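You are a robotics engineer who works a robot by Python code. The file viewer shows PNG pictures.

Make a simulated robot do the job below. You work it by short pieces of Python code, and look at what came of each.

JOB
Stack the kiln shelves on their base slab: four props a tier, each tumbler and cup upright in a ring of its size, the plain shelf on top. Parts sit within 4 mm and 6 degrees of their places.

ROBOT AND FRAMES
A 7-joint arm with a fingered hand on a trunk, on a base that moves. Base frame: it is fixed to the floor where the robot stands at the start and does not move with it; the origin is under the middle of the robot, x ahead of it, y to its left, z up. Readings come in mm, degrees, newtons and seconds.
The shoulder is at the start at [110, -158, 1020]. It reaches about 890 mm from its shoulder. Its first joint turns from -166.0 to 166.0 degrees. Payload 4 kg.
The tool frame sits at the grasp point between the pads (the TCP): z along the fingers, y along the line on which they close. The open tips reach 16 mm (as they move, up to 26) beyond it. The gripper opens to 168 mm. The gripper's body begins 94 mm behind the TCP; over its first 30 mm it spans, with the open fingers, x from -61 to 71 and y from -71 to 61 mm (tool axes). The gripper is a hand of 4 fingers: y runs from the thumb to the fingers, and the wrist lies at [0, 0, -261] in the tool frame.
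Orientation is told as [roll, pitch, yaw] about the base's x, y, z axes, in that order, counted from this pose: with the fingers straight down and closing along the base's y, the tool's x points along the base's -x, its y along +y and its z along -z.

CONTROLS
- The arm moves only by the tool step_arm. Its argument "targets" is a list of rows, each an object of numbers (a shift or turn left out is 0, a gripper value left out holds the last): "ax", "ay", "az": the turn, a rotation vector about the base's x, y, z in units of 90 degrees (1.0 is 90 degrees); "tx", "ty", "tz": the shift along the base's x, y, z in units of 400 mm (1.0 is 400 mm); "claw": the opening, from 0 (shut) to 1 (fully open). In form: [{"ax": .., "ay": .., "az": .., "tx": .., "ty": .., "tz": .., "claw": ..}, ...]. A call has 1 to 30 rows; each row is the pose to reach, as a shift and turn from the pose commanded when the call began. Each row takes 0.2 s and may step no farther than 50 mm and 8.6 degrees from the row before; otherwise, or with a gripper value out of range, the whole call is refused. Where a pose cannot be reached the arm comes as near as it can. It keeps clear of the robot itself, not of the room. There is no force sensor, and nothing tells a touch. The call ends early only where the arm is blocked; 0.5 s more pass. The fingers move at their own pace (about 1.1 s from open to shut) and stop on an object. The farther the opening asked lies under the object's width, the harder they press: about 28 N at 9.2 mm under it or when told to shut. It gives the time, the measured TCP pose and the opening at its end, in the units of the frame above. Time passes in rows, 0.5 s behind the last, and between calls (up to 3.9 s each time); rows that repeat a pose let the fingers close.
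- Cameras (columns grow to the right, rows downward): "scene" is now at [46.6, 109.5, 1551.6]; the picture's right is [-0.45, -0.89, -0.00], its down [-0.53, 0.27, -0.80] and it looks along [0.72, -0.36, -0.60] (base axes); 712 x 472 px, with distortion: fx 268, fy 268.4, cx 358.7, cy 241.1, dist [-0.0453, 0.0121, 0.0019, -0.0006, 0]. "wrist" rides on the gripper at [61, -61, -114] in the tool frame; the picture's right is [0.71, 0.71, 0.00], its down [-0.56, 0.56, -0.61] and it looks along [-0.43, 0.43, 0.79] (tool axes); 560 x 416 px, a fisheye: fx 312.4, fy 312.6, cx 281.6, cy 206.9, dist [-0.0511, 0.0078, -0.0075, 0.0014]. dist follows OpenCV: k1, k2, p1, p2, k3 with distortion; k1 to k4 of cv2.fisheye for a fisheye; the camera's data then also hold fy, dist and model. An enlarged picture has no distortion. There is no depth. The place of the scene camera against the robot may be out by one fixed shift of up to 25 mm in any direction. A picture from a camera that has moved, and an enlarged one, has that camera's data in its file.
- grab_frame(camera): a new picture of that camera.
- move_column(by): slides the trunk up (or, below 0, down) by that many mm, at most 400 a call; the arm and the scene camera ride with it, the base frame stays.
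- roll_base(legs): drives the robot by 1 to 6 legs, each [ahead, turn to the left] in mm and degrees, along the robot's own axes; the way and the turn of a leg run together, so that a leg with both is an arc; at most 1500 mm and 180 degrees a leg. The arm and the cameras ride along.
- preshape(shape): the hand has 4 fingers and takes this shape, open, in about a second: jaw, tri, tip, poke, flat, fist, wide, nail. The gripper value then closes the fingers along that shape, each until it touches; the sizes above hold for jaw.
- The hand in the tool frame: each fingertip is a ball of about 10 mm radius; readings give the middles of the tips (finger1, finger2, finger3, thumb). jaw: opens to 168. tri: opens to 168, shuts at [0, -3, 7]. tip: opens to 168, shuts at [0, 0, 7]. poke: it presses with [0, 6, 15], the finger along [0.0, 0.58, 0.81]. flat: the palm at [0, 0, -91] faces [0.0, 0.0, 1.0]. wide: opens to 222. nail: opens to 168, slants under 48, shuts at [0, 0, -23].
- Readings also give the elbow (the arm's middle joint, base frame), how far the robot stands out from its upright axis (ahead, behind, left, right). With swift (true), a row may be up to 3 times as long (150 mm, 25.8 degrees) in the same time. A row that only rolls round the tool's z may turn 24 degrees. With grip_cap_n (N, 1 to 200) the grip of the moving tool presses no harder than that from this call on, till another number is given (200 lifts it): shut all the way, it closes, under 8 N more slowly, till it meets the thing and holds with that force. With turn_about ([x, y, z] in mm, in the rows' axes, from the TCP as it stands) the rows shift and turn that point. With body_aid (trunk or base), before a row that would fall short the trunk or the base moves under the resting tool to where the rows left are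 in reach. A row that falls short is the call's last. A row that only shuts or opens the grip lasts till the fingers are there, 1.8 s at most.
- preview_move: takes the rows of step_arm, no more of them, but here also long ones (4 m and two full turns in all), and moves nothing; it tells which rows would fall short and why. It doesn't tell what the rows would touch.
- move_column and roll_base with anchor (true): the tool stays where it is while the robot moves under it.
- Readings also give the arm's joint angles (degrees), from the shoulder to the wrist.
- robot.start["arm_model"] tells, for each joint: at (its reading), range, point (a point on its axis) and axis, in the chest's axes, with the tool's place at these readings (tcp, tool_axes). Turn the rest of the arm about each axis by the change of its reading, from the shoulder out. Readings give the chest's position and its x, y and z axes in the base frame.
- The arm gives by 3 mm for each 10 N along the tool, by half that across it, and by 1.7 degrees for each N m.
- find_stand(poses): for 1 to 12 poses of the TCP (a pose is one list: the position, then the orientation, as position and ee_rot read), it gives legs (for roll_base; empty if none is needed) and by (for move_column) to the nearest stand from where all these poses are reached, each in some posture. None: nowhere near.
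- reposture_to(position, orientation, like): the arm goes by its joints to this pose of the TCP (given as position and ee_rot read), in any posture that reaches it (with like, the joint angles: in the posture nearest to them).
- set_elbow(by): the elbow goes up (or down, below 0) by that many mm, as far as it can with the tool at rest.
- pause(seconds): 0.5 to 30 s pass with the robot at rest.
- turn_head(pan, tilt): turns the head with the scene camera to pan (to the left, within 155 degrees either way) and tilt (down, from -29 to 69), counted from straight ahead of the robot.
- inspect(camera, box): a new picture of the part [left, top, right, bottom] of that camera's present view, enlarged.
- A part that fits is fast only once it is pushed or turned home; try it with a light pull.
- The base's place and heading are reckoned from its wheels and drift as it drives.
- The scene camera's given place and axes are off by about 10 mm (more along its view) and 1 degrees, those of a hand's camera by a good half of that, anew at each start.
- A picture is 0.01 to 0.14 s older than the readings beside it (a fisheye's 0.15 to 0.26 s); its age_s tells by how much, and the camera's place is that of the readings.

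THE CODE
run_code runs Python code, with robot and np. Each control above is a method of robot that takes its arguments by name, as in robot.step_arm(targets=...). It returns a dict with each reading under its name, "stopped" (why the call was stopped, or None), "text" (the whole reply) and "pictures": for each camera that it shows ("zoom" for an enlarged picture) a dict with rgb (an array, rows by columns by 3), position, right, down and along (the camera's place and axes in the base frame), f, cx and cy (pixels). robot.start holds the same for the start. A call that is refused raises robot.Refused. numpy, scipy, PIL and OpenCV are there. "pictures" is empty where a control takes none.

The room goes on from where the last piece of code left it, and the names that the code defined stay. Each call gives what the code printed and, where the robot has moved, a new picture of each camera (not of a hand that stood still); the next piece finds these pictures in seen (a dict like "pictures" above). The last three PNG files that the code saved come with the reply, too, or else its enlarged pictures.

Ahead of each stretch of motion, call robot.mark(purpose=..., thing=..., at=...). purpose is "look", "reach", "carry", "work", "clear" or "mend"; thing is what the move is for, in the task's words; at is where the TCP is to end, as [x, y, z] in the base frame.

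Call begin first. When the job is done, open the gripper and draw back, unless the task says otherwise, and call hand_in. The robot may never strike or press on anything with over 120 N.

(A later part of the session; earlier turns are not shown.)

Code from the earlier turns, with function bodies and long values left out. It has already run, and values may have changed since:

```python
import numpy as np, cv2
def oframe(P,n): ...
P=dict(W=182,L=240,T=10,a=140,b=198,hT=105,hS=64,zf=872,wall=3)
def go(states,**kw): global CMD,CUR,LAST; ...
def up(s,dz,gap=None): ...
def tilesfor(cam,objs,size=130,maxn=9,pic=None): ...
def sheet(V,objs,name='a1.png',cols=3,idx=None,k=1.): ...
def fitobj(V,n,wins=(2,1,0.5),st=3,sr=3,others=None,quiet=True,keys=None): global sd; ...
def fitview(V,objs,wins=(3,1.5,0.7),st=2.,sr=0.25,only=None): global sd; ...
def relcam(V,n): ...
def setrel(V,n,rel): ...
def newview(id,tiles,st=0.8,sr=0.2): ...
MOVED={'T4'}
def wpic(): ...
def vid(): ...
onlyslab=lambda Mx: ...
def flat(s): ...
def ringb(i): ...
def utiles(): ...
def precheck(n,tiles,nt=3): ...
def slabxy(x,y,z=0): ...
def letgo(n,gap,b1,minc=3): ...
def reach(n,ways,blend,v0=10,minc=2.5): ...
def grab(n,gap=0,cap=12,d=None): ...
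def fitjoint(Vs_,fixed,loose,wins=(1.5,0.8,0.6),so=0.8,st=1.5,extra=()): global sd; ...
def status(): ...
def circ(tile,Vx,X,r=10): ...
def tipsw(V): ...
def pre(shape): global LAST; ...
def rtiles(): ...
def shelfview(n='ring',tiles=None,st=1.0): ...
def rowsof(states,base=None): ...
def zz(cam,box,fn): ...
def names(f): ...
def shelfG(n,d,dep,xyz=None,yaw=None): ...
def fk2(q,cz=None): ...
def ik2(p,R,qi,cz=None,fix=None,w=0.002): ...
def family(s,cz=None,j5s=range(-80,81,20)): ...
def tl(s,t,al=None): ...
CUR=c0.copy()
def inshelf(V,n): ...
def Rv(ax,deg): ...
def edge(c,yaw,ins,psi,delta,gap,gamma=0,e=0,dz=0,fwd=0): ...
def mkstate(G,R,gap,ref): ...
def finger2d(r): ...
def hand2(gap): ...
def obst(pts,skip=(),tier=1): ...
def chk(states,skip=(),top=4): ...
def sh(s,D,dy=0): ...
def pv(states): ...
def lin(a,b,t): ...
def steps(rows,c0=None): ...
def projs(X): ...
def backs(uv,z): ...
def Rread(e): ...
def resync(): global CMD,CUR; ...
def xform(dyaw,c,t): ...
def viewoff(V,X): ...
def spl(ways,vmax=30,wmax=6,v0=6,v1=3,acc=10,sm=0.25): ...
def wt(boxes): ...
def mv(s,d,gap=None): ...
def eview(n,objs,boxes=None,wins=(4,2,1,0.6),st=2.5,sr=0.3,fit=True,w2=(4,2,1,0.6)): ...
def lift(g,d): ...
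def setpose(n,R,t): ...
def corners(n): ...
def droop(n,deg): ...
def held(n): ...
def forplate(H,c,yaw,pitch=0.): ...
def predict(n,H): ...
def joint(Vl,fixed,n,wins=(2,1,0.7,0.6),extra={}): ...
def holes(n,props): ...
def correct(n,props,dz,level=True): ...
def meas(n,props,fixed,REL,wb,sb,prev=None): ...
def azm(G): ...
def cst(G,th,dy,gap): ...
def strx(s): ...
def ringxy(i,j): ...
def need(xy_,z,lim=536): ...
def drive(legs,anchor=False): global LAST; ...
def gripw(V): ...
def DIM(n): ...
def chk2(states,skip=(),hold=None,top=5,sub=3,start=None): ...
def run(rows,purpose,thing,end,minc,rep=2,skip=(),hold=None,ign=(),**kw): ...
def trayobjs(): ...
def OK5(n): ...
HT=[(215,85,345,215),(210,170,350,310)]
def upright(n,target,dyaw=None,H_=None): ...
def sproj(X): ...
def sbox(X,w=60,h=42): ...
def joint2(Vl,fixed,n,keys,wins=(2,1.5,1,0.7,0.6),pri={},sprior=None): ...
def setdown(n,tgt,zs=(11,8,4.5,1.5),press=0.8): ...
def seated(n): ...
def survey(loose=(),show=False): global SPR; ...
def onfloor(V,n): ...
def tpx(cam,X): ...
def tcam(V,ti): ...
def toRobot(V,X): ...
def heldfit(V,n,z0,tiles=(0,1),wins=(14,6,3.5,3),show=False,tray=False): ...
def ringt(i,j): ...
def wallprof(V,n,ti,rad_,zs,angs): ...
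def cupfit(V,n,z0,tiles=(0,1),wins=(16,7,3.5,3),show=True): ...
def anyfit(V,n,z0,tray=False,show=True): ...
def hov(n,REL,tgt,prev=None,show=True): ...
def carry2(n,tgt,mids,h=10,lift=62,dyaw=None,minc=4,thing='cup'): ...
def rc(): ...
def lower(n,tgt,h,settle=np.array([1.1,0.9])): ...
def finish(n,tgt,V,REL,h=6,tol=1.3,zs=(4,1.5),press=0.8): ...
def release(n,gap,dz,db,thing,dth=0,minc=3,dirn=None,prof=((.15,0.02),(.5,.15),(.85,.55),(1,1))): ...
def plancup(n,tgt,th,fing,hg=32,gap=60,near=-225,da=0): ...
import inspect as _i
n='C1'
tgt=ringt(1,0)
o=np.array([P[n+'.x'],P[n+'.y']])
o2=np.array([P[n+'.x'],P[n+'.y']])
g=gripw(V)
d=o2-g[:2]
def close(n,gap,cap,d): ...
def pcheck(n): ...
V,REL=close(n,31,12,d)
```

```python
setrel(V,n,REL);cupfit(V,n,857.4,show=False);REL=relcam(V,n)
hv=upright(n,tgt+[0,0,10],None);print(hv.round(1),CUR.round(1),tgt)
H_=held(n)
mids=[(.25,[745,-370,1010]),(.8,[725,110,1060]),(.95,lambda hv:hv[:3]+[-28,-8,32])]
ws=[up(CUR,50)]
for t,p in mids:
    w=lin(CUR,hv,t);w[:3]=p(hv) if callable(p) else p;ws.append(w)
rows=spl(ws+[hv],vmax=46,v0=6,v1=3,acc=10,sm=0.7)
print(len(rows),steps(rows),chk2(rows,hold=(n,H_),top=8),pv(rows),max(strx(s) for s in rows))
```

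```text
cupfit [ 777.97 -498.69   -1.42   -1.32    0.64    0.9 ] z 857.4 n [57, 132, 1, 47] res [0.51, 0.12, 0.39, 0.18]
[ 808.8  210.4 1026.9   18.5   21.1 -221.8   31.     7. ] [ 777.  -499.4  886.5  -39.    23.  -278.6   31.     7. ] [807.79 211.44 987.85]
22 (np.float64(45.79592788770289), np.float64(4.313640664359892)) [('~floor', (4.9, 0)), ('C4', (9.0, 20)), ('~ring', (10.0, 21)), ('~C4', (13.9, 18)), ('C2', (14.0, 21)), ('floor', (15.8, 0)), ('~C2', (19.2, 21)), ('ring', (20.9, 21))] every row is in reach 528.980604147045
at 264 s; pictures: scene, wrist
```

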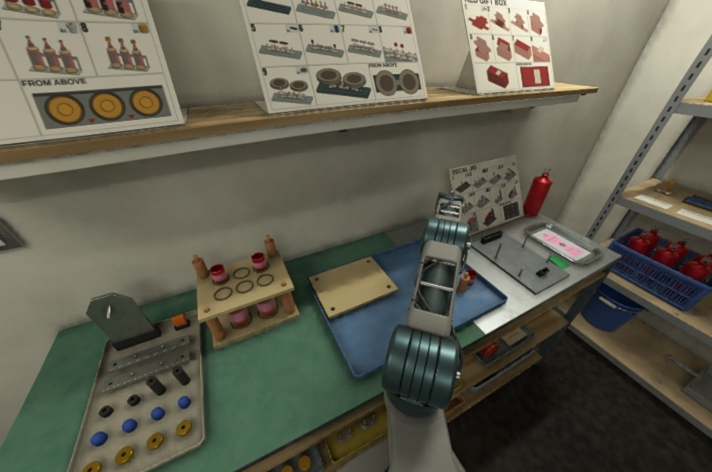

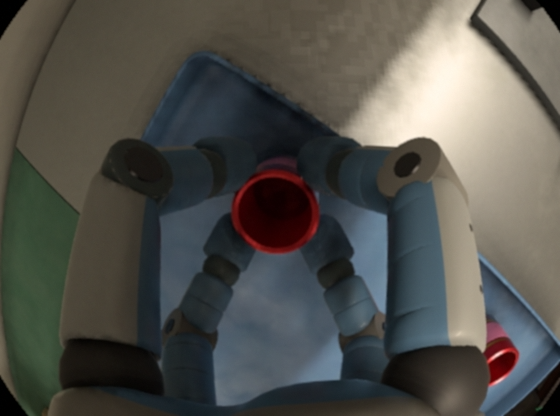

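```python
carry2(n,tgt,[(.25,[745,-370,1010]),(.82,[725,135,1068]),(.97,lambda hv:hv[:3]+[-14,-1,34])],h=10,lift=50,minc=8)
V,REL=hov(n,REL,tgt)
```

```text
23 [44.3  4.2] [('~ring', (10.0, 22)), ('C4', (10.1, 22)), ('~C4', (13.9, 19)), ('C2', (14.0, 22)), ('floor', (15.6, 0))] every row is in reach stretch 529
t 269.2 stopped None | cmd [ 806.42  209.63 1033.45] | read-cmd [1.68 1.97 1.55] [0.14 0.06 0.23] | fk-cmd [-159.6  -330.52  220.8 ] [-42.91   4.    83.47]
   gap 35.7 [[26.3, 0.1, 5.8], [-0.2, 26.9, 6.6], [-25.5, 0.1, 6.0], [0.6, -26.2, 6.8]] q [-25.8, 15.5, 24.4, 82.2, -3.7, 52.4, 148.0] chest z 1100.2
   NOTE ["joints allow a turn about the tool's z of: [20.0, -320.0]"]
n 202 median|r| 0.79 >1.5px 0.17
   vw113.tx -0.35±0.17, vw113.ty -0.90±0.35, vw113.tz -1.08±0.19, vw113.rx 0.15±0.11, vw113.ry 0.21±0.06, vw113.rz -0.04±0.03
cupfit [809.67 212.27   0.94  -1.04   1.16   1.35] z 998.0 n [56, 132, 19, 48] res [0.47, 0.12, 0.45, 0.19]
offset from target [ 1.89  0.83 10.17] tilt 0.9 -1.0 ok True
at 269 s; pictures: scene, wrist, a1.png
```

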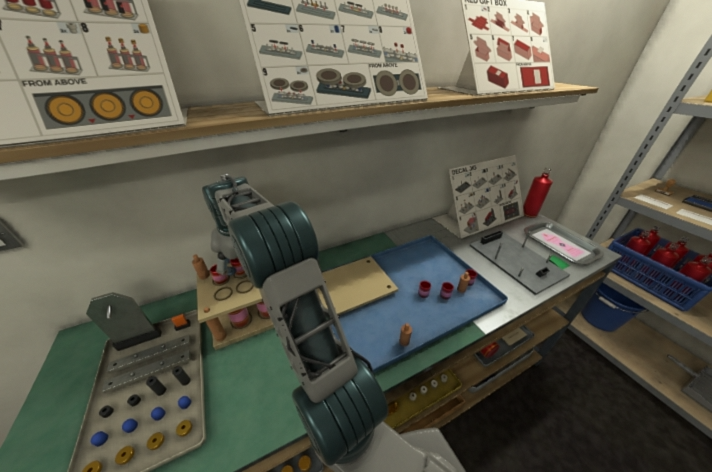

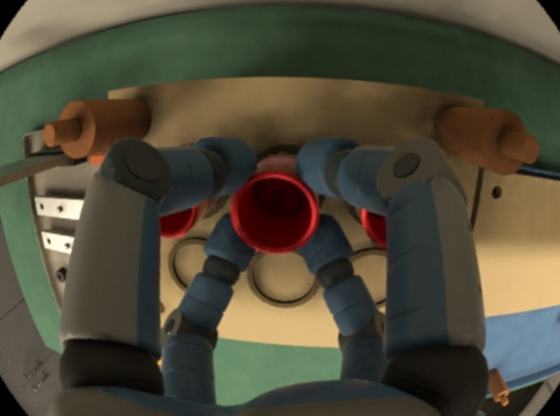

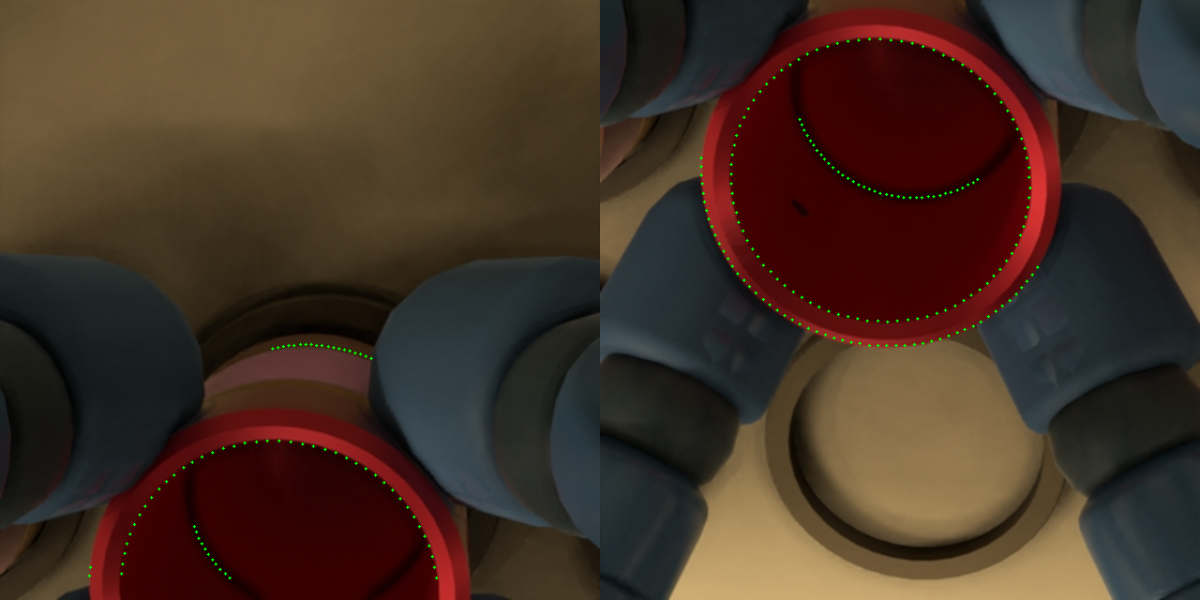

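```python
V,REL,ok=finish(n,tgt,V,REL,h=6);print(ok,CUR.round(1))
```

```text
change [-1.01  0.29  0.04 -1.55 -1.27  0.11]
t 270.3 stopped None | cmd [ 805.52  210.03 1029.37] | read-cmd [ 2.18  1.77 -0.27] [-0.14  0.17  0.13] | fk-cmd [-157.83 -333.25  224.05] [-40.56   4.93  83.77]
   gap 35.7 [[26.3, 0.1, 5.8], [-0.2, 26.9, 6.6], [-25.5, 0.1, 6.0], [0.6, -26.2, 6.8]] q [-26.0, 15.1, 25.6, 80.9, -2.0, 53.8, 147.0] chest z 1100.2
   NOTE ["joints allow a turn about the tool's z of: [20.0, -320.0]"]
n 201 median|r| 0.76 >1.5px 0.19
   vw114.tx -1.12±0.18, vw114.ty -0.51±0.35, vw114.tz -0.84±0.19, vw114.rx 0.16±0.12, vw114.ry 0.15±0.06, vw114.rz 0.05±0.03
cupfit [808.31 211.17  -0.17   0.1    1.26   1.37] z 992.9 n [56, 132, 19, 48] res [0.43, 0.13, 0.31, 0.22]
offset from target [ 0.53 -0.27  5.07] tilt -0.2 0.1 ok True
change [-0.5   0.14 -0.    0.38  0.15 -0.02]
t 271.7 stopped None | cmd [ 805.01  210.15 1023.49] | read-cmd [1.99 0.65 0.81] [-0.17  0.14  0.06] | fk-cmd [-153.91 -330.81  224.64] [-40.3    4.15  84.06]
   gap 35.9 [[26.3, 0.1, 5.8], [-0.2, 26.9, 6.6], [-25.5, 0.1, 6.0], [0.6, -26.2, 6.8]] q [-26.1, 15.2, 25.8, 81.9, -2.0, 52.6, 146.9] chest z 1100.2
   NOTE ["joints allow a turn about the tool's z of: [20.0, -320.0]"]
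n 174 median|r| 0.56 >1.5px 0.25
   vw115.tx -0.17±0.22, vw115.ty -0.47±0.41, vw115.tz 0.17±0.21, vw115.rx 0.02±0.14, vw115.ry 0.28±0.08, vw115.rz 0.03±0.03
cupfit [807.26 211.65  -0.09   0.3    1.76   1.72] z 987.3 n [55, 132, 20, 47] res [0.47, 0.11, 0.24, 0.15]
offset from target [-0.53  0.2  -0.51] tilt -0.1 0.3 ok True
True [ 807.3  210.9 1016.9   17.4   20.  -221.8   31.     7. ]
at 272 s; pictures: scene, wrist, a1.png
```

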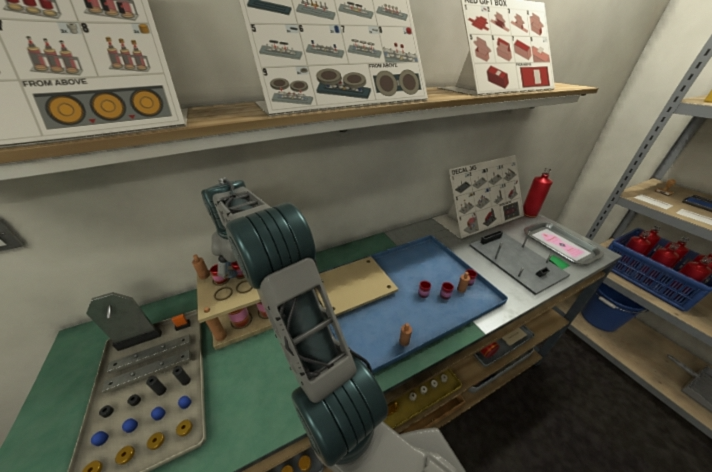

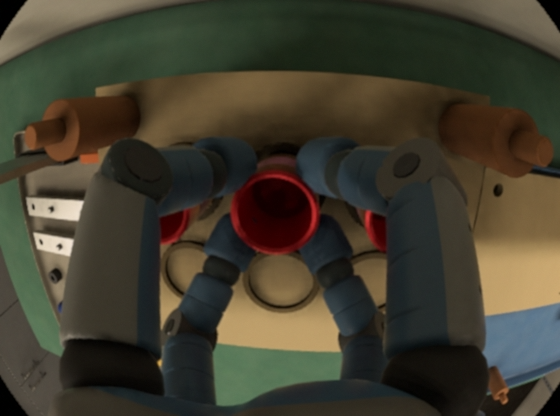

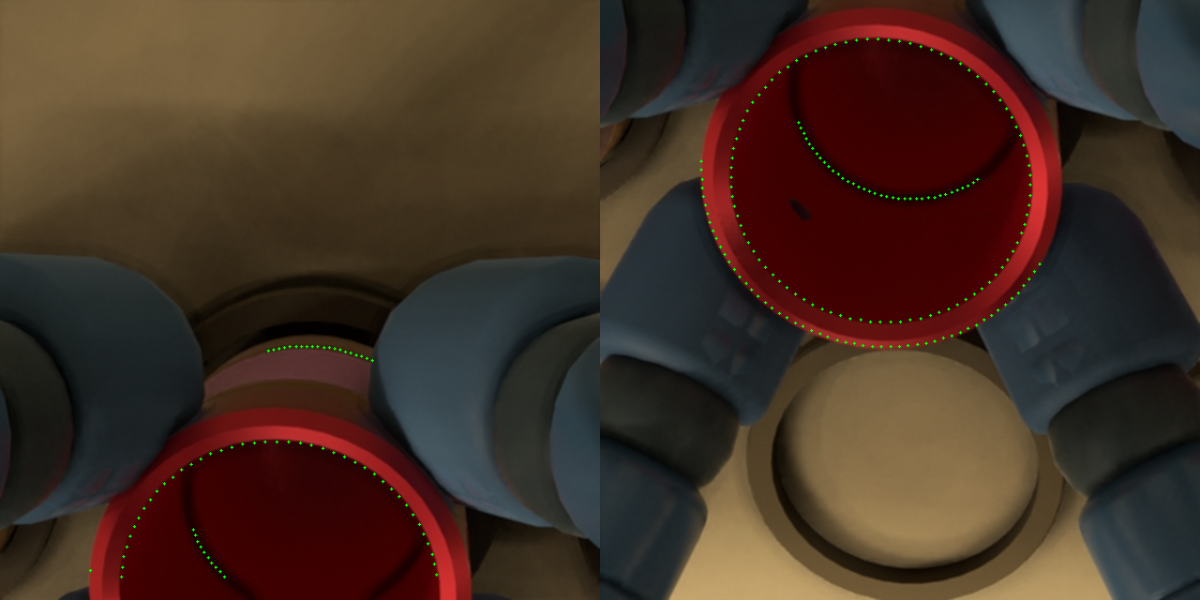

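```python
r=release(n,56,52,22,'cup',dirn=CUR[3],minc=4)
print(CUR.round(1))
for nm,ij in (('C5',(-1,1)),('C5',(-1,0)),('C5',(-1,-1)),('C6',(-1,1)),('C6',(-1,0))):
    for th in (0,10):
        print(nm,ij,th,end=' ');plancup(nm,ringt(*ij),th,45,hg=31,near=-215)
```

```text
[('C4', (6.1, 0)), ('C1', (6.6, 1)), ('ring', (8.2, 0)), ('C2', (8.9, 0)), ('S2', (34.7, 0))] [20.2  0. ] every row is in reach
t 273.8 stopped None | cmd [ 784.02  203.58 1075.49] | read-cmd [ 1.58  2.22 -1.99] [-0.24  0.21  0.15] | fk-cmd [-178.71 -325.97  204.94] [-43.41   8.57  82.47]
   gap 54.9 [[37.6, 0.3, 7.0], [0.0, 36.9, 7.9], [-38.1, -0.2, 6.0], [0.4, -37.9, 6.6]] q [-25.9, 15.2, 19.4, 81.1, -2.5, 59.8, 147.3] chest z 1100.2
   NOTE ["joints allow a turn about the tool's z of: [20.0, -320.0]"]
[ 786.3  204.3 1068.9   17.4   20.  -221.8   56.     7. ]
C5 (-1, 1) 0 dyaw -246 pick [('C6', (-1.8, 0)), ('C5', (11.1, 0)), ('floor', (21.3, 0)), ('plain', (31.9, 0))] 407 | place [('C1', (2.3, 0)), ('C2', (15.0, 0)), ('T1', (18.2, 0)), ('ring', (21.3, 0))] 516
C5 (-1, 1) 10 dyaw -246 pick [('C6', (-2.5, 0)), ('C5', (10.6, 0)), ('floor', (14.9, 0)), ('plain', (30.5, 0))] 361 | place [('C1', (4.0, 0)), ('ring', (14.9, 0)), ('C2', (15.7, 0)), ('T1', (15.9, 0))] 472
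C5 (-1, 0) 0 dyaw -241 pick [('C6', (1.9, 0)), ('C5', (11.1, 0)), ('floor', (21.3, 0)), ('plain', (34.3, 0))] 407 | place [('C2', (3.3, 0)), ('C4', (3.3, 0)), ('C1', (14.4, 0)), ('ring', (21.3, 0))] 499
C5 (-1, 0) 10 dyaw -241 pick [('C6', (1.1, 0)), ('C5', (10.6, 0)), ('floor', (15.2, 0)), ('plain', (32.9, 0))] 361 | place [('C4', (5.4, 0)), ('C2', (7.6, 0)), ('C1', (14.9, 0)), ('ring', (15.2, 0))] 455
C5 (-1, -1) 0 dyaw -236 pick [('C6', (6.3, 0)), ('C5', (11.1, 0)), ('floor', (21.3, 0)), ('plain', (37.4, 0))] 407 | place [('C1', (2.6, 0)), ('C4', (15.3, 0)), ('T2', (17.9, 0)), ('ring', (21.3, 0))] 487
C5 (-1, -1) 10 dyaw -236 pick [('C6', (5.3, 0)), ('C5', (10.7, 0)), ('floor', (15.6, 0)), ('plain', (36.0, 0))] 361 | place [('C1', (6.7, 0)), ('T2', (13.4, 0)), ('ring', (15.6, 0)), ('C4', (15.8, 0))] 443
C6 (-1, 1) 0 dyaw -246 pick [('C5', (-6.3, 0)), ('S3', (-3.1, 0)), ('C6', (11.1, 0)), ('floor', (21.3, 0))] 420 | place [('C1', (2.3, 0)), ('C2', (15.0, 0)), ('T1', (18.2, 0)), ('ring', (21.3, 0))] 516
C6 (-1, 1) 10 dyaw -246 pick [('C5', (-5.9, 0)), ('S3', (1.3, 0)), ('C6', (10.6, 0)), ('floor', (14.9, 0))] 374 | place [('C1', (4.0, 0)), ('ring', (14.9, 0)), ('C2', (15.7, 0)), ('T1', (15.9, 0))] 472
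C6 (-1, 0) 0 dyaw -241 pick [('S3', (-6.9, 0)), ('C5', (-3.4, 0)), ('C6', (11.1, 0)), ('floor', (21.3, 0))] 420 | place [('C2', (3.3, 0)), ('C4', (3.3, 0)), ('C1', (14.4, 0)), ('ring', (21.3, 0))] 499
C6 (-1, 0) 10 dyaw -241 pick [('C5', (-3.0, 0)), ('S3', (-2.5, 0)), ('C6', (10.6, 0)), ('floor', (15.2, 0))] 374 | place [('C4', (5.4, 0)), ('C2', (7.6, 0)), ('C1', (14.9, 0)), ('ring', (15.2, 0))] 455
at 274 s; pictures: scene, wrist
```

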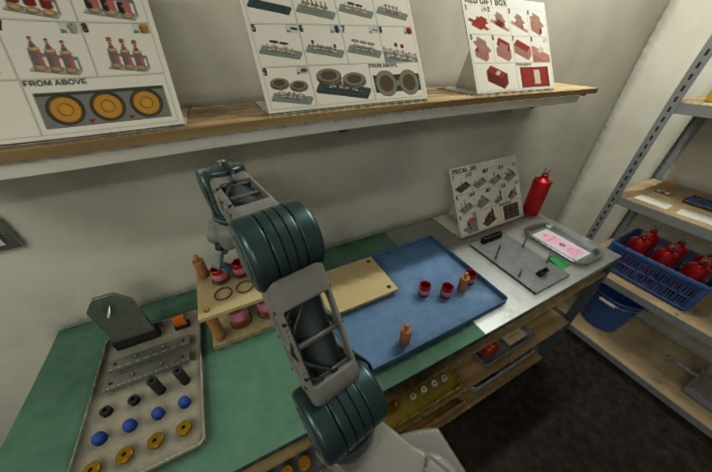

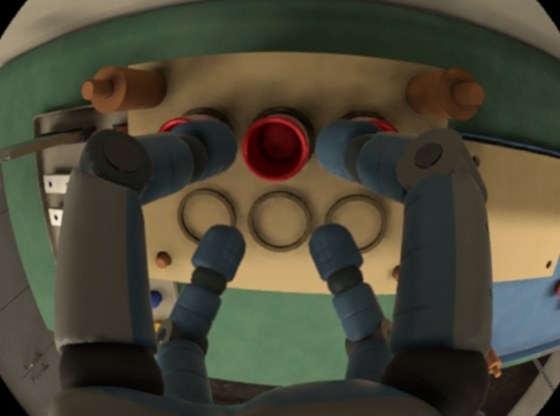

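```python
n='C5';tgt=ringt(-1,1)
for da in (18,24,30):
    print(da,end=' ');gS=plancup(n,tgt,10,45,hg=31,near=-215,da=da,gap=58)
gS=plancup(n,tgt,10,45,hg=31,near=-215,da=24,gap=58)
w1=lin(CUR,gS,.25);w1[:3]=[705,110,1075]
w2=lin(CUR,gS,.8);w2[:3]=[625,-240,1000]
rows=spl([w1,w2,up(gS,50),gS],vmax=47,v0=14,v1=3,acc=11,sm=0.7)
run(rows,'reach','cup',gS,7,rep=2)
V,d=pcheck(n)
```

```text
18 dyaw -246 pick [('C5', (9.6, 0)), ('C6', (11.3, 0)), ('floor', (15.1, 0)), ('plain', (43.2, 0))] 363 | place [('C1', (4.9, 0)), ('ring', (15.1, 0)), ('C2', (15.8, 0)), ('T1', (16.6, 0))] 472
24 dyaw -246 pick [('C5', (9.6, 0)), ('floor', (15.1, 0)), ('C6', (16.4, 0)), ('plain', (48.1, 0))] 365 | place [('C1', (4.9, 0)), ('ring', (15.1, 0)), ('C2', (15.8, 0)), ('T1', (16.6, 0))] 472
30 dyaw -246 pick [('C5', (9.6, 0)), ('floor', (15.1, 0)), ('C6', (20.9, 0)), ('plain', (53.3, 0))] 367 | place [('C1', (4.9, 0)), ('ring', (15.1, 0)), ('C2', (15.8, 0)), ('T1', (16.6, 0))] 472
dyaw -246 pick [('C5', (9.6, 0)), ('floor', (15.1, 0)), ('C6', (16.4, 0)), ('plain', (48.1, 0))] 365 | place [('C1', (4.9, 0)), ('ring', (15.1, 0)), ('C2', (15.8, 0)), ('T1', (16.6, 0))] 472
17 [46.2  3.2] [('C5', (9.4, 15)), ('floor', (15.1, 16)), ('C6', (16.4, 16)), ('C4', (32.5, 0)), ('C1', (35.6, 0))] every row is in reach stretch 447
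t 277.7 stopped None | cmd [ 607.99 -325.86  893.38] | read-cmd [ 1.91 -1.34 -0.78] [ 0.15 -0.02 -0.09] | fk-cmd [-239.73  -86.33  224.33] [-16.83   5.    90.08]
   gap 55.5 [[37.6, -0.5, 6.6], [0.2, 38.0, 7.2], [-39.0, 0.3, 7.5], [0.0, -38.7, 7.3]] q [15.2, 38.4, 25.3, 108.8, -8.0, 37.9, 122.7] chest z 1100.2
   NOTE ["joints allow a turn about the tool's z of: [50.0, -310.0]"]
n 165 median|r| 0.37 >1.5px 0.08
   vw116.tx -2.44±0.27, vw116.ty 0.00±0.15, vw116.tz -0.11±0.11, vw116.rx 0.07±0.03, vw116.ry 0.11±0.10, vw116.rz 0.08±0.05
n 92 median|r| 0.96 >1.5px 0.39
   C5.x 609.08±0.06, C5.y -326.13±0.06
object-map [-0.11 -0.02] object-fingers [-1.13  1.64] grip height 29.5
at 278 s; pictures: scene, wrist, a1.png
```

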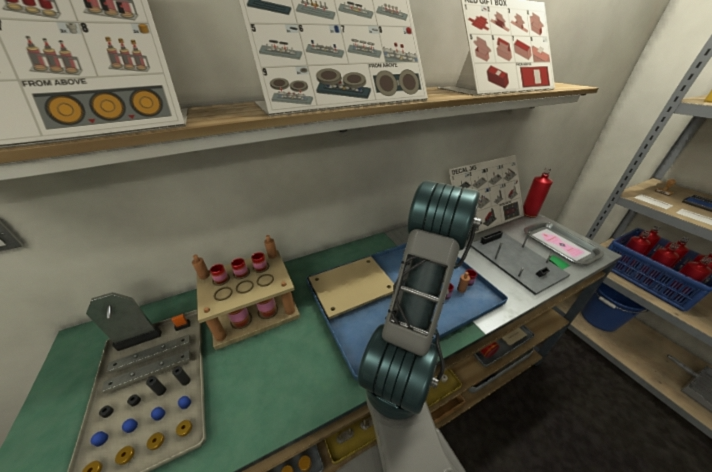

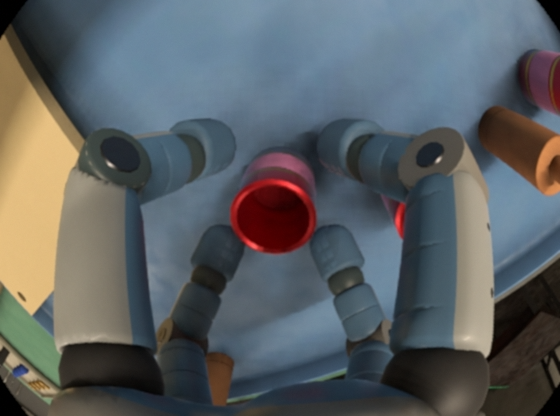

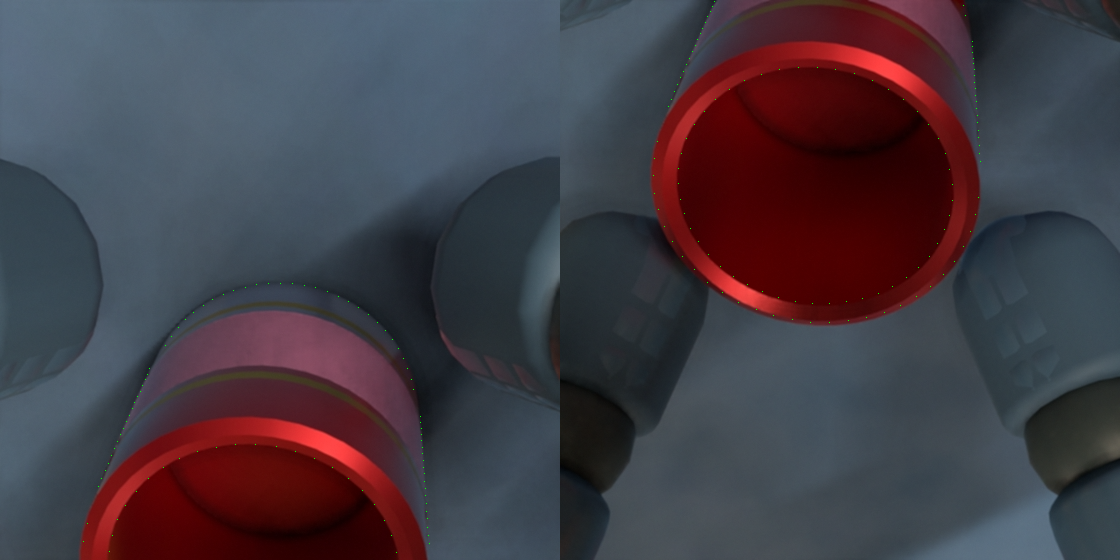

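```python
V,REL=close(n,31,12,d)
```

```text
t 278.8 stopped None | cmd [ 607.09 -324.55  893.38] | read-cmd [ 0.71 -0.65 -0.68] [ 0.15 -0.02 -0.09] | fk-cmd [-237.69  -85.66  223.54] [-16.91   4.86  90.14]
   gap 37.0 [[25.3, -0.6, 5.7], [-0.5, 25.9, 5.6], [-25.3, 0.1, 6.5], [0.6, -26.4, 6.3]] q [15.0, 38.6, 25.0, 109.3, -8.0, 37.7, 122.6] chest z 1100.2
   NOTE ["joints allow a turn about the tool's z of: [50.0, -310.0]"]
n 207 median|r| 0.38 >1.5px 0.08
   vw117.tx -0.85±0.31, vw117.ty -0.66±0.18, vw117.tz -1.06±0.10, vw117.rx 0.10±0.03, vw117.ry 0.09±0.11, vw117.rz 0.07±0.04
cupfit [ 607.81 -325.71    0.46    0.26    0.73    0.37] z 855.7 n [53, 125, 26, 74] res [0.23, 0.24, 1.14, 0.4]
grip point - object [ 0.6 -0.4 29.3] ok True
at 279 s; pictures: scene, wrist, a1.png
```

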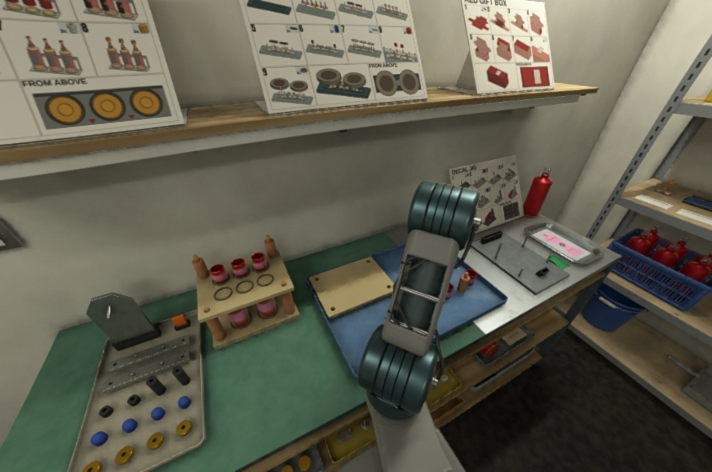

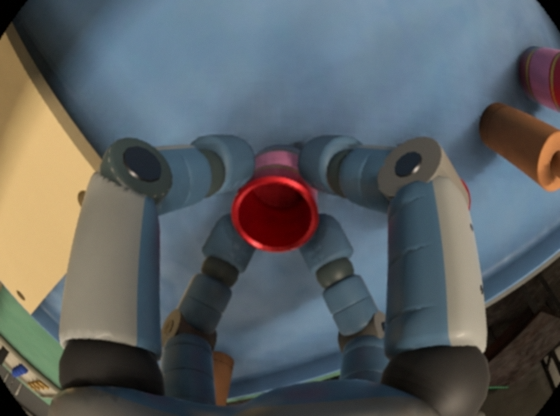

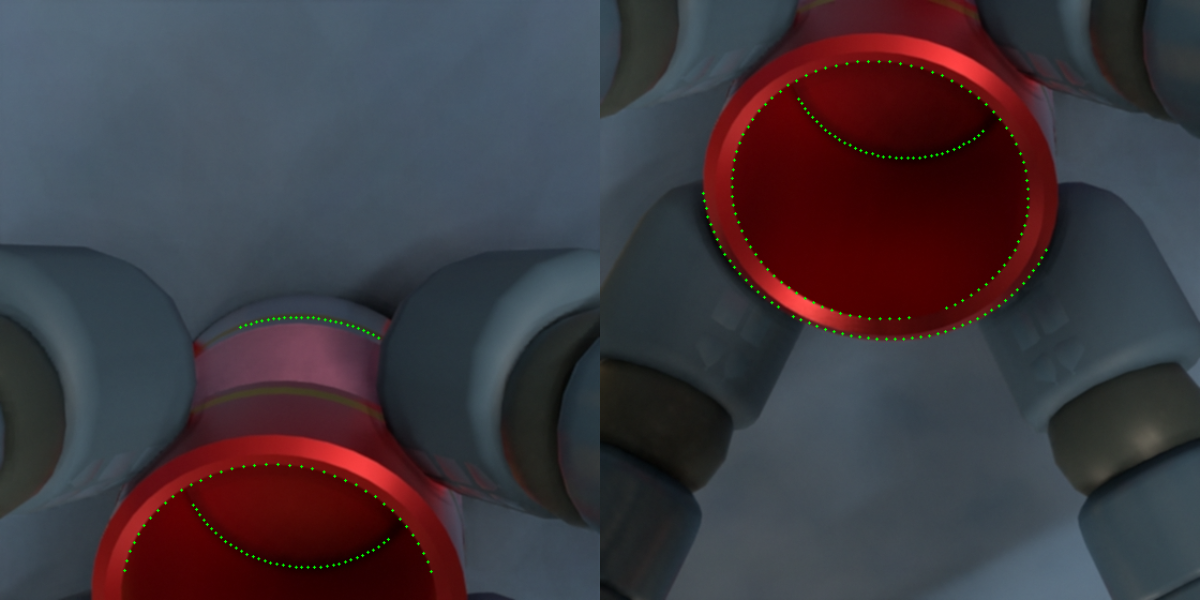

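```python
carry2(n,tgt,[(.25,[628,-215,1005]),(.8,[700,170,1062]),(.97,lambda hv:hv[:3]+[-8,-8,26])],h=10,lift=60,minc=8)
V,REL=hov(n,REL,tgt)
```

```text
20 [43.9  3.2] [('~ring', (10.0, 19)), ('C2', (18.1, 19)), ('C1', (19.1, 19)), ('C6', (19.1, 0)), ('floor', (20.4, 0))] every row is in reach stretch 468
t 283.3 stopped None | cmd [ 741.04  266.53 1035.53] | read-cmd [ 1.36  0.87 -1.23] [-0.06  0.12  0.02] | fk-cmd [-129.8  -352.84  225.33] [-27.83   7.12  85.59]
   gap 36.9 [[25.2, -0.4, 5.2], [0.3, 24.9, 4.8], [-25.3, 0.1, 6.5], [0.6, -26.4, 6.3]] q [-30.3, 11.4, 25.0, 78.4, -0.3, 66.4, 153.5] chest z 1100.2
   NOTE ["joints allow a turn about the tool's z of: [20.0, -330.0]"]
n 441 median|r| 0.5 >1.5px 0.2
   vw118.tx -1.46±0.18, vw118.ty -0.03±0.21, vw118.tz -0.42±0.11, vw118.rx -0.03±0.07, vw118.ry 0.22±0.06, vw118.rz 0.01±0.04
cupfit [742.91 268.54   0.46  -2.13   2.45   1.45] z 998.3 n [54, 127, 27, 68] res [0.26, 0.13, 1.2, 0.14]
offset from target [ 0.27  2.66 10.43] tilt 0.5 -2.1 ok True
at 283 s; pictures: scene, wrist, a1.png
```

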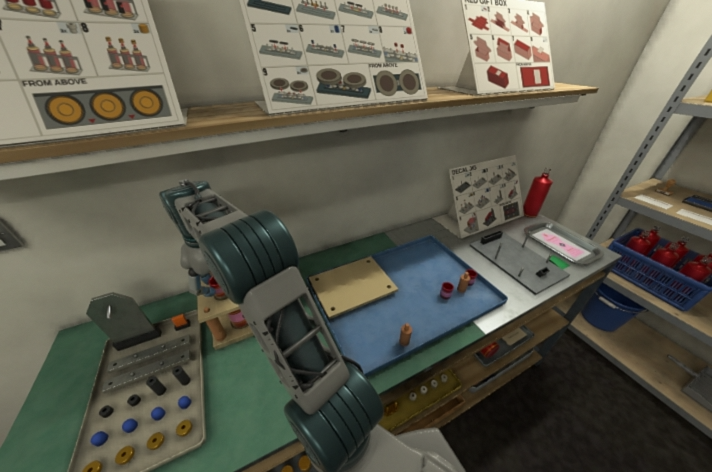

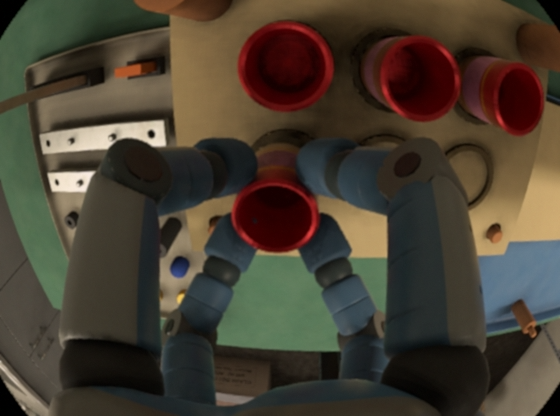

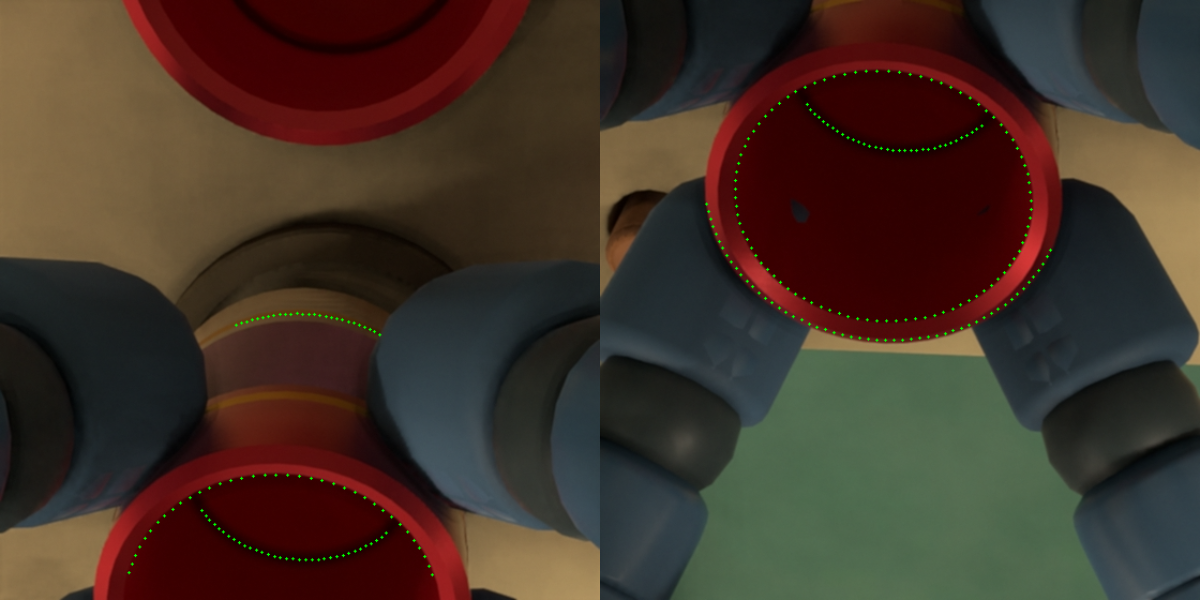

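```python
cupfit(V,n,P[n+'.z']+1.0,show=False);print((oframe(P,n)[1]-tgt).round(2))
cupfit(V,n,P[n+'.z']-1.0,show=False);REL=relcam(V,n);print((oframe(P,n)[1]-tgt).round(2))
V,REL,ok=finish(n,tgt,V,REL,h=6);print(ok,CUR.round(1))
```

```text
cupfit [743.42 268.49   0.45  -2.06   1.08   0.31] z 999.3 n [54, 127, 26, 68] res [0.3, 0.12, 0.43, 0.25]
[ 0.79  2.61 11.43]
cupfit [742.91 268.54   0.46  -2.13   2.45   1.45] z 998.3 n [54, 127, 27, 68] res [0.26, 0.13, 1.2, 0.15]
[ 0.27  2.66 10.43]
change [ 1.01 -2.43  0.02  2.61 -2.13 -0.03]
t 284.2 stopped None | cmd [ 742.31  264.15 1031.15] | read-cmd [ 1.59  3.15 -0.55] [-0.2   0.01 -0.1 ] | fk-cmd [-130.66 -361.65  231.04] [-25.3    8.24  85.72]
   gap 36.9 [[25.2, -0.4, 5.2], [0.3, 24.9, 4.8], [-25.3, 0.1, 6.5], [0.6, -26.4, 6.3]] q [-29.6, 11.0, 27.5, 75.3, -0.9, 69.0, 153.8] chest z 1100.2
   NOTE ["joints allow a turn about the tool's z of: [20.0, -330.0]"]
n 374 median|r| 0.54 >1.5px 0.17
   vw119.tx -1.89±0.20, vw119.ty -0.71±0.23, vw119.tz 0.45±0.17, vw119.rx -0.04±0.09, vw119.ry 0.00±0.07, vw119.rz 0.10±0.04
cupfit [743.64 265.41  -0.12  -0.37   2.48   1.48] z 993.4 n [54, 127, 27, 68] res [0.24, 0.12, 1.23, 0.2]
offset from target [ 1.01 -0.48  5.58] tilt -0.1 -0.4 ok True
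change [-0.66  0.34  0.    1.87 -0.28 -0.02]
t 285.2 stopped None | cmd [ 741.69  264.48 1024.78] | read-cmd [ 1.91  0.52 -0.28] [-0.12 -0.13 -0.  ] | fk-cmd [-128.94 -363.28  232.49] [-24.75   7.76  85.83]
   gap 37.0 [[25.2, -0.4, 5.2], [0.3, 24.9, 4.8], [-25.3, 0.1, 6.5], [0.6, -26.4, 6.3]] q [-29.4, 11.3, 27.6, 76.3, -1.9, 68.1, 154.5] chest z 1100.3
   NOTE ["joints allow a turn about the tool's z of: [20.0, -330.0]"]
n 375 median|r| 0.56 >1.5px 0.17
   vw120.tx -0.46±0.19, vw120.ty 0.27±0.22, vw120.tz -0.55±0.16, vw120.rx 0.05±0.08, vw120.ry 0.17±0.07, vw120.rz 0.16±0.04
cupfit [742.69 265.5    0.13  -0.02   2.49   1.5 ] z 987.9 n [54, 127, 27, 68] res [0.3, 0.12, 1.21, 0.15]
offset from target [ 0.05 -0.38  0.02] tilt 0.1 -0.0 ok True
True [ 742.6  264.9 1017.8   26.6    8.  -221.8   31.     7. ]
at 285 s; pictures: scene, wrist, a1.png
```

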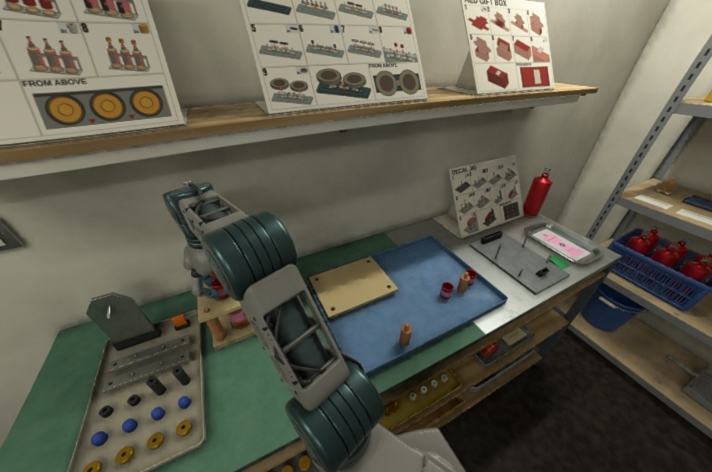

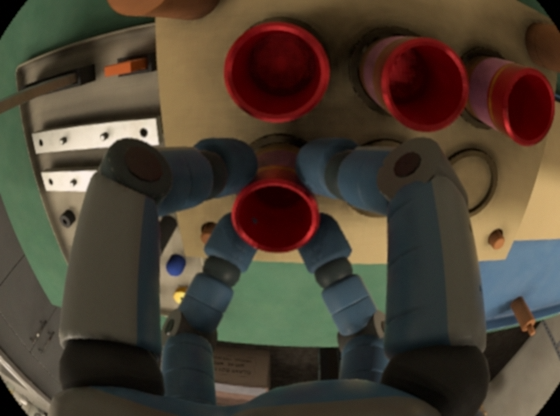

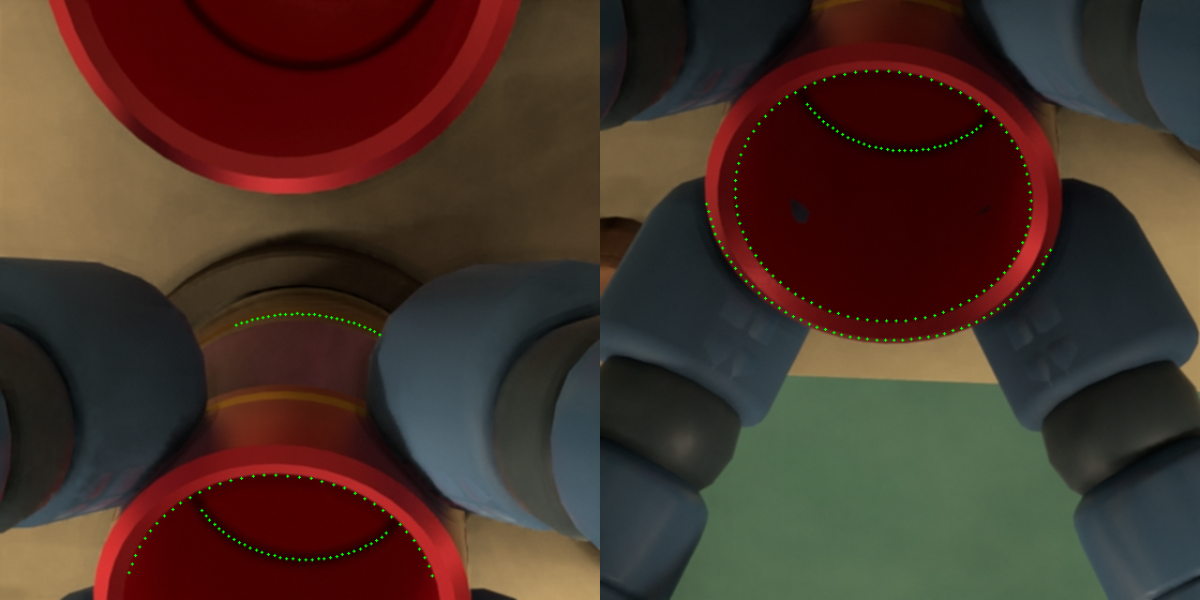

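```python
r=release(n,53,50,16,'cup',dirn=CUR[3],minc=4)
print(CUR.round(1))
n='C6';tgt=ringt(-1,0)
for da in (-12,0,10,20,30,40,45):
    print(da,end=' ');gS=plancup(n,tgt,10,45,hg=31,near=-215,da=da,gap=56)
```

```text
[('C1', (6.0, 0)), ('C5', (6.0, 2)), ('ring', (15.6, 0)), ('C2', (15.8, 0)), ('T1', (18.5, 0))] [18.6  0. ] every row is in reach
t 287.2 stopped None | cmd [ 727.38  257.32 1074.78] | read-cmd [ 1.52  0.48 -1.58] [-0.12 -0.13 -0.1 ] | fk-cmd [-156.42 -366.21  218.34] [-28.62  11.83  83.28]
   gap 52.1 [[35.9, -0.3, 7.8], [0.1, 36.0, 6.2], [-35.9, 0.7, 6.7], [-0.1, -36.0, 7.4]] q [-28.9, 11.0, 23.1, 73.3, -3.0, 75.7, 155.4] chest z 1100.2
   NOTE ["joints allow a turn about the tool's z of: [10.0, -330.0]"]
[ 728.3  257.8 1067.8   26.6    8.  -221.8   53.     7. ]
-12 dyaw -241 pick [('S3', (7.8, 0)), ('C6', (8.7, 0)), ('floor', (15.5, 0)), ('C3', (53.1, 0))] 375 | place [('C4', (7.0, 0)), ('C2', (9.1, 0)), ('C5', (11.0, 0)), ('C1', (15.1, 0))] 455
0 dyaw -241 pick [('S3', (-1.6, 0)), ('C6', (8.7, 0)), ('floor', (15.5, 0)), ('C3', (45.2, 0))] 374 | place [('C4', (7.0, 0)), ('C2', (9.1, 0)), ('C5', (11.0, 0)), ('C1', (15.1, 0))] 455
10 dyaw -241 pick [('S3', (-7.7, 0)), ('C6', (8.7, 0)), ('floor', (15.5, 0)), ('C3', (40.4, 0))] 375 | place [('C4', (7.0, 0)), ('C2', (9.1, 0)), ('C5', (11.0, 0)), ('C1', (15.1, 0))] 455
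20 dyaw -241 pick [('S3', (-9.0, 0)), ('C6', (8.7, 0)), ('floor', (15.5, 0)), ('C3', (37.3, 0))] 377 | place [('C4', (7.0, 0)), ('C2', (9.1, 0)), ('C5', (11.0, 0)), ('C1', (15.1, 0))] 455
30 dyaw -241 pick [('S3', (-4.5, 0)), ('C6', (8.7, 0)), ('floor', (15.5, 0)), ('C3', (36.8, 0))] 380 | place [('C4', (7.0, 0)), ('C2', (9.1, 0)), ('C5', (11.0, 0)), ('C1', (15.1, 0))] 455
40 dyaw -241 pick [('S3', (3.0, 0)), ('C6', (8.7, 0)), ('floor', (15.5, 0)), ('C3', (39.1, 0))] 385 | place [('C4', (7.0, 0)), ('C2', (9.1, 0)), ('C5', (11.0, 0)), ('C1', (15.1, 0))] 455
45 dyaw -241 pick [('S3', (7.1, 0)), ('C6', (8.7, 0)), ('floor', (15.5, 0)), ('C3', (41.1, 0))] 388 | place [('C4', (7.0, 0)), ('C2', (9.1, 0)), ('C5', (11.0, 0)), ('C1', (15.1, 0))] 455
at 287 s; pictures: scene, wrist
```

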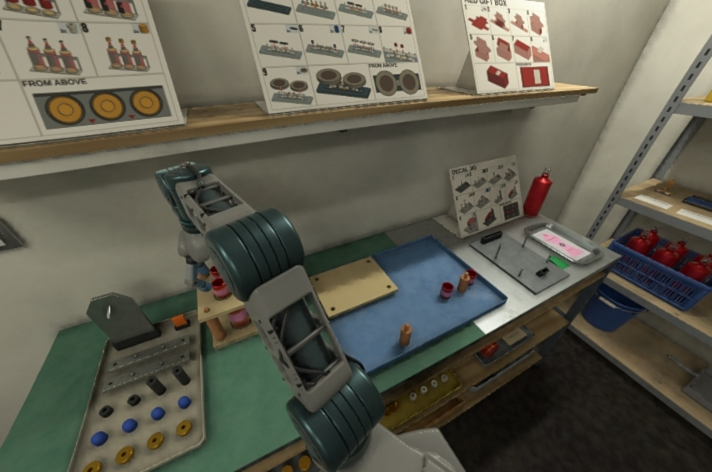

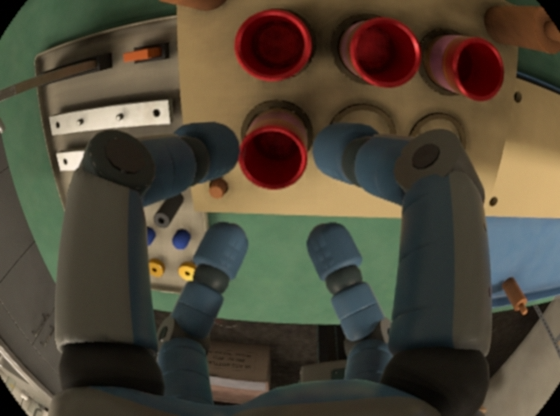

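```python
gS=plancup(n,tgt,10,45,hg=31,near=-215,da=61,gap=58);print(gS.round(1))
w1=lin(CUR,gS,.25);w1[:3]=[672,130,1070]
w2=lin(CUR,gS,.8);w2[:3]=[590,-300,1005]
rows=spl([w1,w2,up(gS,62),gS],vmax=47,v0=14,v1=3,acc=11,sm=0.7)
run(rows,'reach','cup',gS,7,rep=2)
V,d=pcheck(n)
```

```text
dyaw -241 pick [('C6', (9.6, 0)), ('floor', (15.4, 0)), ('S3', (20.6, 0)), ('C3', (50.5, 0))] 398 | place [('C4', (6.2, 0)), ('C2', (8.3, 0)), ('C5', (11.0, 0)), ('C1', (15.0, 0))] 455
[ 573.3 -390.   886.5   17.5   10.  -223.5   58.     7. ]
19 [46.8  0.3] [('C6', (9.4, 17)), ('floor', (15.4, 18)), ('S3', (20.6, 17)), ('C5', (29.4, 0)), ('lamp', (32.4, 0))] every row is in reach stretch 469
t 291.6 stopped None | cmd [ 572.17 -390.41  893.38] | read-cmd [ 2.73  1.51 -1.48] [ 0.03  0.14 -0.23] | fk-cmd [-292.83  -54.32  232.96] [-14.7    2.87  92.23]
   gap 55.8 [[37.7, 0.1, 6.9], [0.6, 38.1, 6.5], [-37.4, 0.4, 7.6], [-1.5, -38.1, 7.1]] q [27.8, 33.7, 30.2, 100.9, -13.7, 45.7, 84.8] chest z 1100.2
   NOTE ["joints allow a turn about the tool's z of: [90.0, -270.0]"]
n 154 median|r| 0.4 >1.5px 0.05
   vw121.tx -1.54±0.28, vw121.ty -0.54±0.29, vw121.tz -0.76±0.15, vw121.rx 0.01±0.05, vw121.ry 0.12±0.07, vw121.rz 0.10±0.05
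n 91 median|r| 0.81 >1.5px 0.33
   C6.x 573.36±0.07, C6.y -389.88±0.05
object-map [0.03 0.16] object-fingers [-1.83 -1.7 ] grip height 29.1
at 292 s; pictures: scene, wrist, a1.png
```

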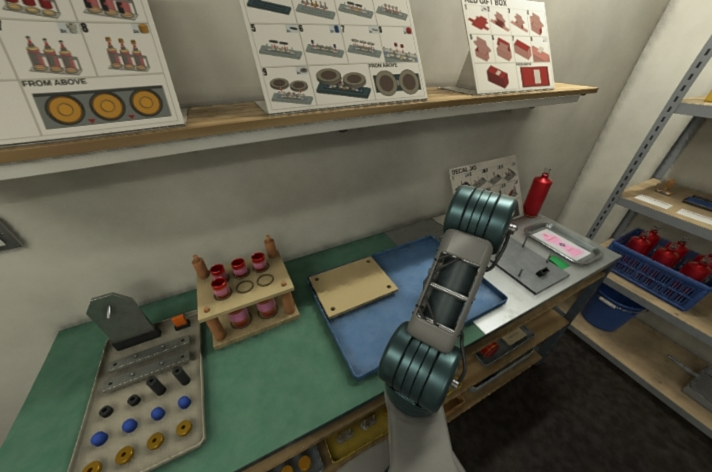

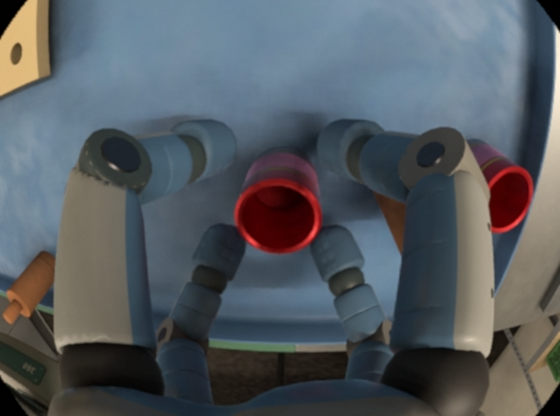

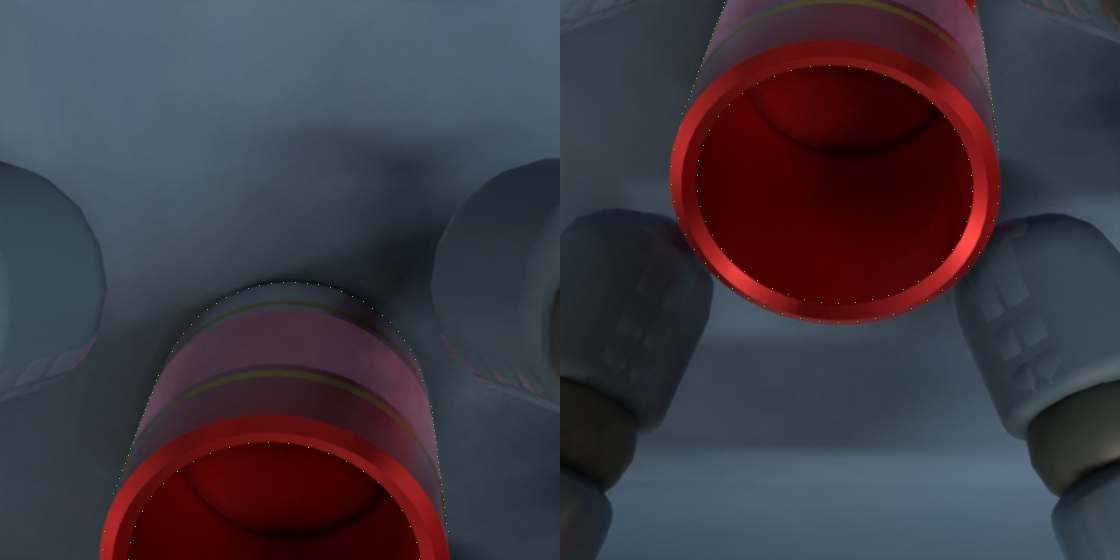

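```python
V,REL=close(n,31,12,d)
tilt=np.hypot(P[n+'.rx'],P[n+'.ry']);assert tilt<4 and np.linalg.norm((gripw(V)-oframe(P,n)[1])[:2])<3
carry2(n,tgt,[(.25,[598,-285,1005]),(.8,[695,115,1062]),(.97,lambda hv:hv[:3]+[-10,-6,28])],h=10,lift=66,minc=8)
V,REL=hov(n,REL,tgt)
```

```text
t 292.8 stopped None | cmd [ 570.71 -391.77  893.38] | read-cmd [ 3.09  1.47 -0.48] [-0.04  0.06 -0.23] | fk-cmd [-292.73  -53.23  232.95] [-14.7    2.89  92.23]
   gap 34.7 [[26.3, 0.6, 5.8], [0.4, 27.3, 5.1], [-25.1, -0.6, 5.9], [-0.2, -24.1, 6.0]] q [27.9, 33.8, 30.2, 100.9, -13.7, 45.7, 84.6] chest z 1100.2
   NOTE ["joints allow a turn about the tool's z of: [90.0, -270.0]"]
n 186 median|r| 0.42 >1.5px 0.04
   vw122.tx -1.75±0.20, vw122.ty 0.30±0.36, vw122.tz 0.16±0.09, vw122.rx 0.01±0.06, vw122.ry 0.16±0.07, vw122.rz 0.15±0.03
cupfit [ 571.79 -390.2     1.77   -0.51   -1.27    1.06] z 855.7 n [43, 114, 29, 70] res [1.86, 0.3, 1.79, 0.27]
cupfit [ 571.92 -390.43    1.56   -0.43    1.28    0.89] z 856.1 n [54, 125, 28, 72] res [0.55, 0.32, 1.71, 0.4]
grip point - object [ 1.5  1.  28.2] ok True
20 [45.1  0.2] [('~ring', (10.0, 19)), ('C5', (12.6, 19)), ('C1', (17.0, 19)), ('C4', (19.2, 19)), ('~C5', (19.2, 19))] every row is in reach stretch 457
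t 297.6 stopped None | cmd [ 744.96  207.62 1035.16] | read-cmd [ 0.84  0.38 -0.96] [-0.03 -0.26  0.05] | fk-cmd [-156.11 -321.22  218.33] [-23.74   9.4   86.24]
   gap 34.5 [[26.3, 0.6, 5.8], [-0.6, 25.8, 5.7], [-23.8, 0.4, 5.4], [-0.2, -24.1, 6.0]] q [-26.7, 12.8, 21.7, 83.3, 2.1, 65.6, 146.0] chest z 1100.2
   NOTE ["joints allow a turn about the tool's z of: [30.0, -320.0]"]
n 387 median|r| 0.81 >1.5px 0.36
   vw123.tx -1.83±0.17, vw123.ty 0.46±0.17, vw123.tz -0.58±0.10, vw123.rx -0.02±0.06, vw123.ry 0.18±0.07, vw123.rz -0.00±0.02
cupfit [746.64 207.12   0.08  -1.63   2.25   1.26] z 998.8 n [54, 125, 27, 68] res [0.27, 0.15, 0.85, 0.17]
offset from target [ 0.76 -0.86 10.9 ] tilt 0.1 -1.6 ok True
at 298 s; pictures: scene, wrist, a1.png
```

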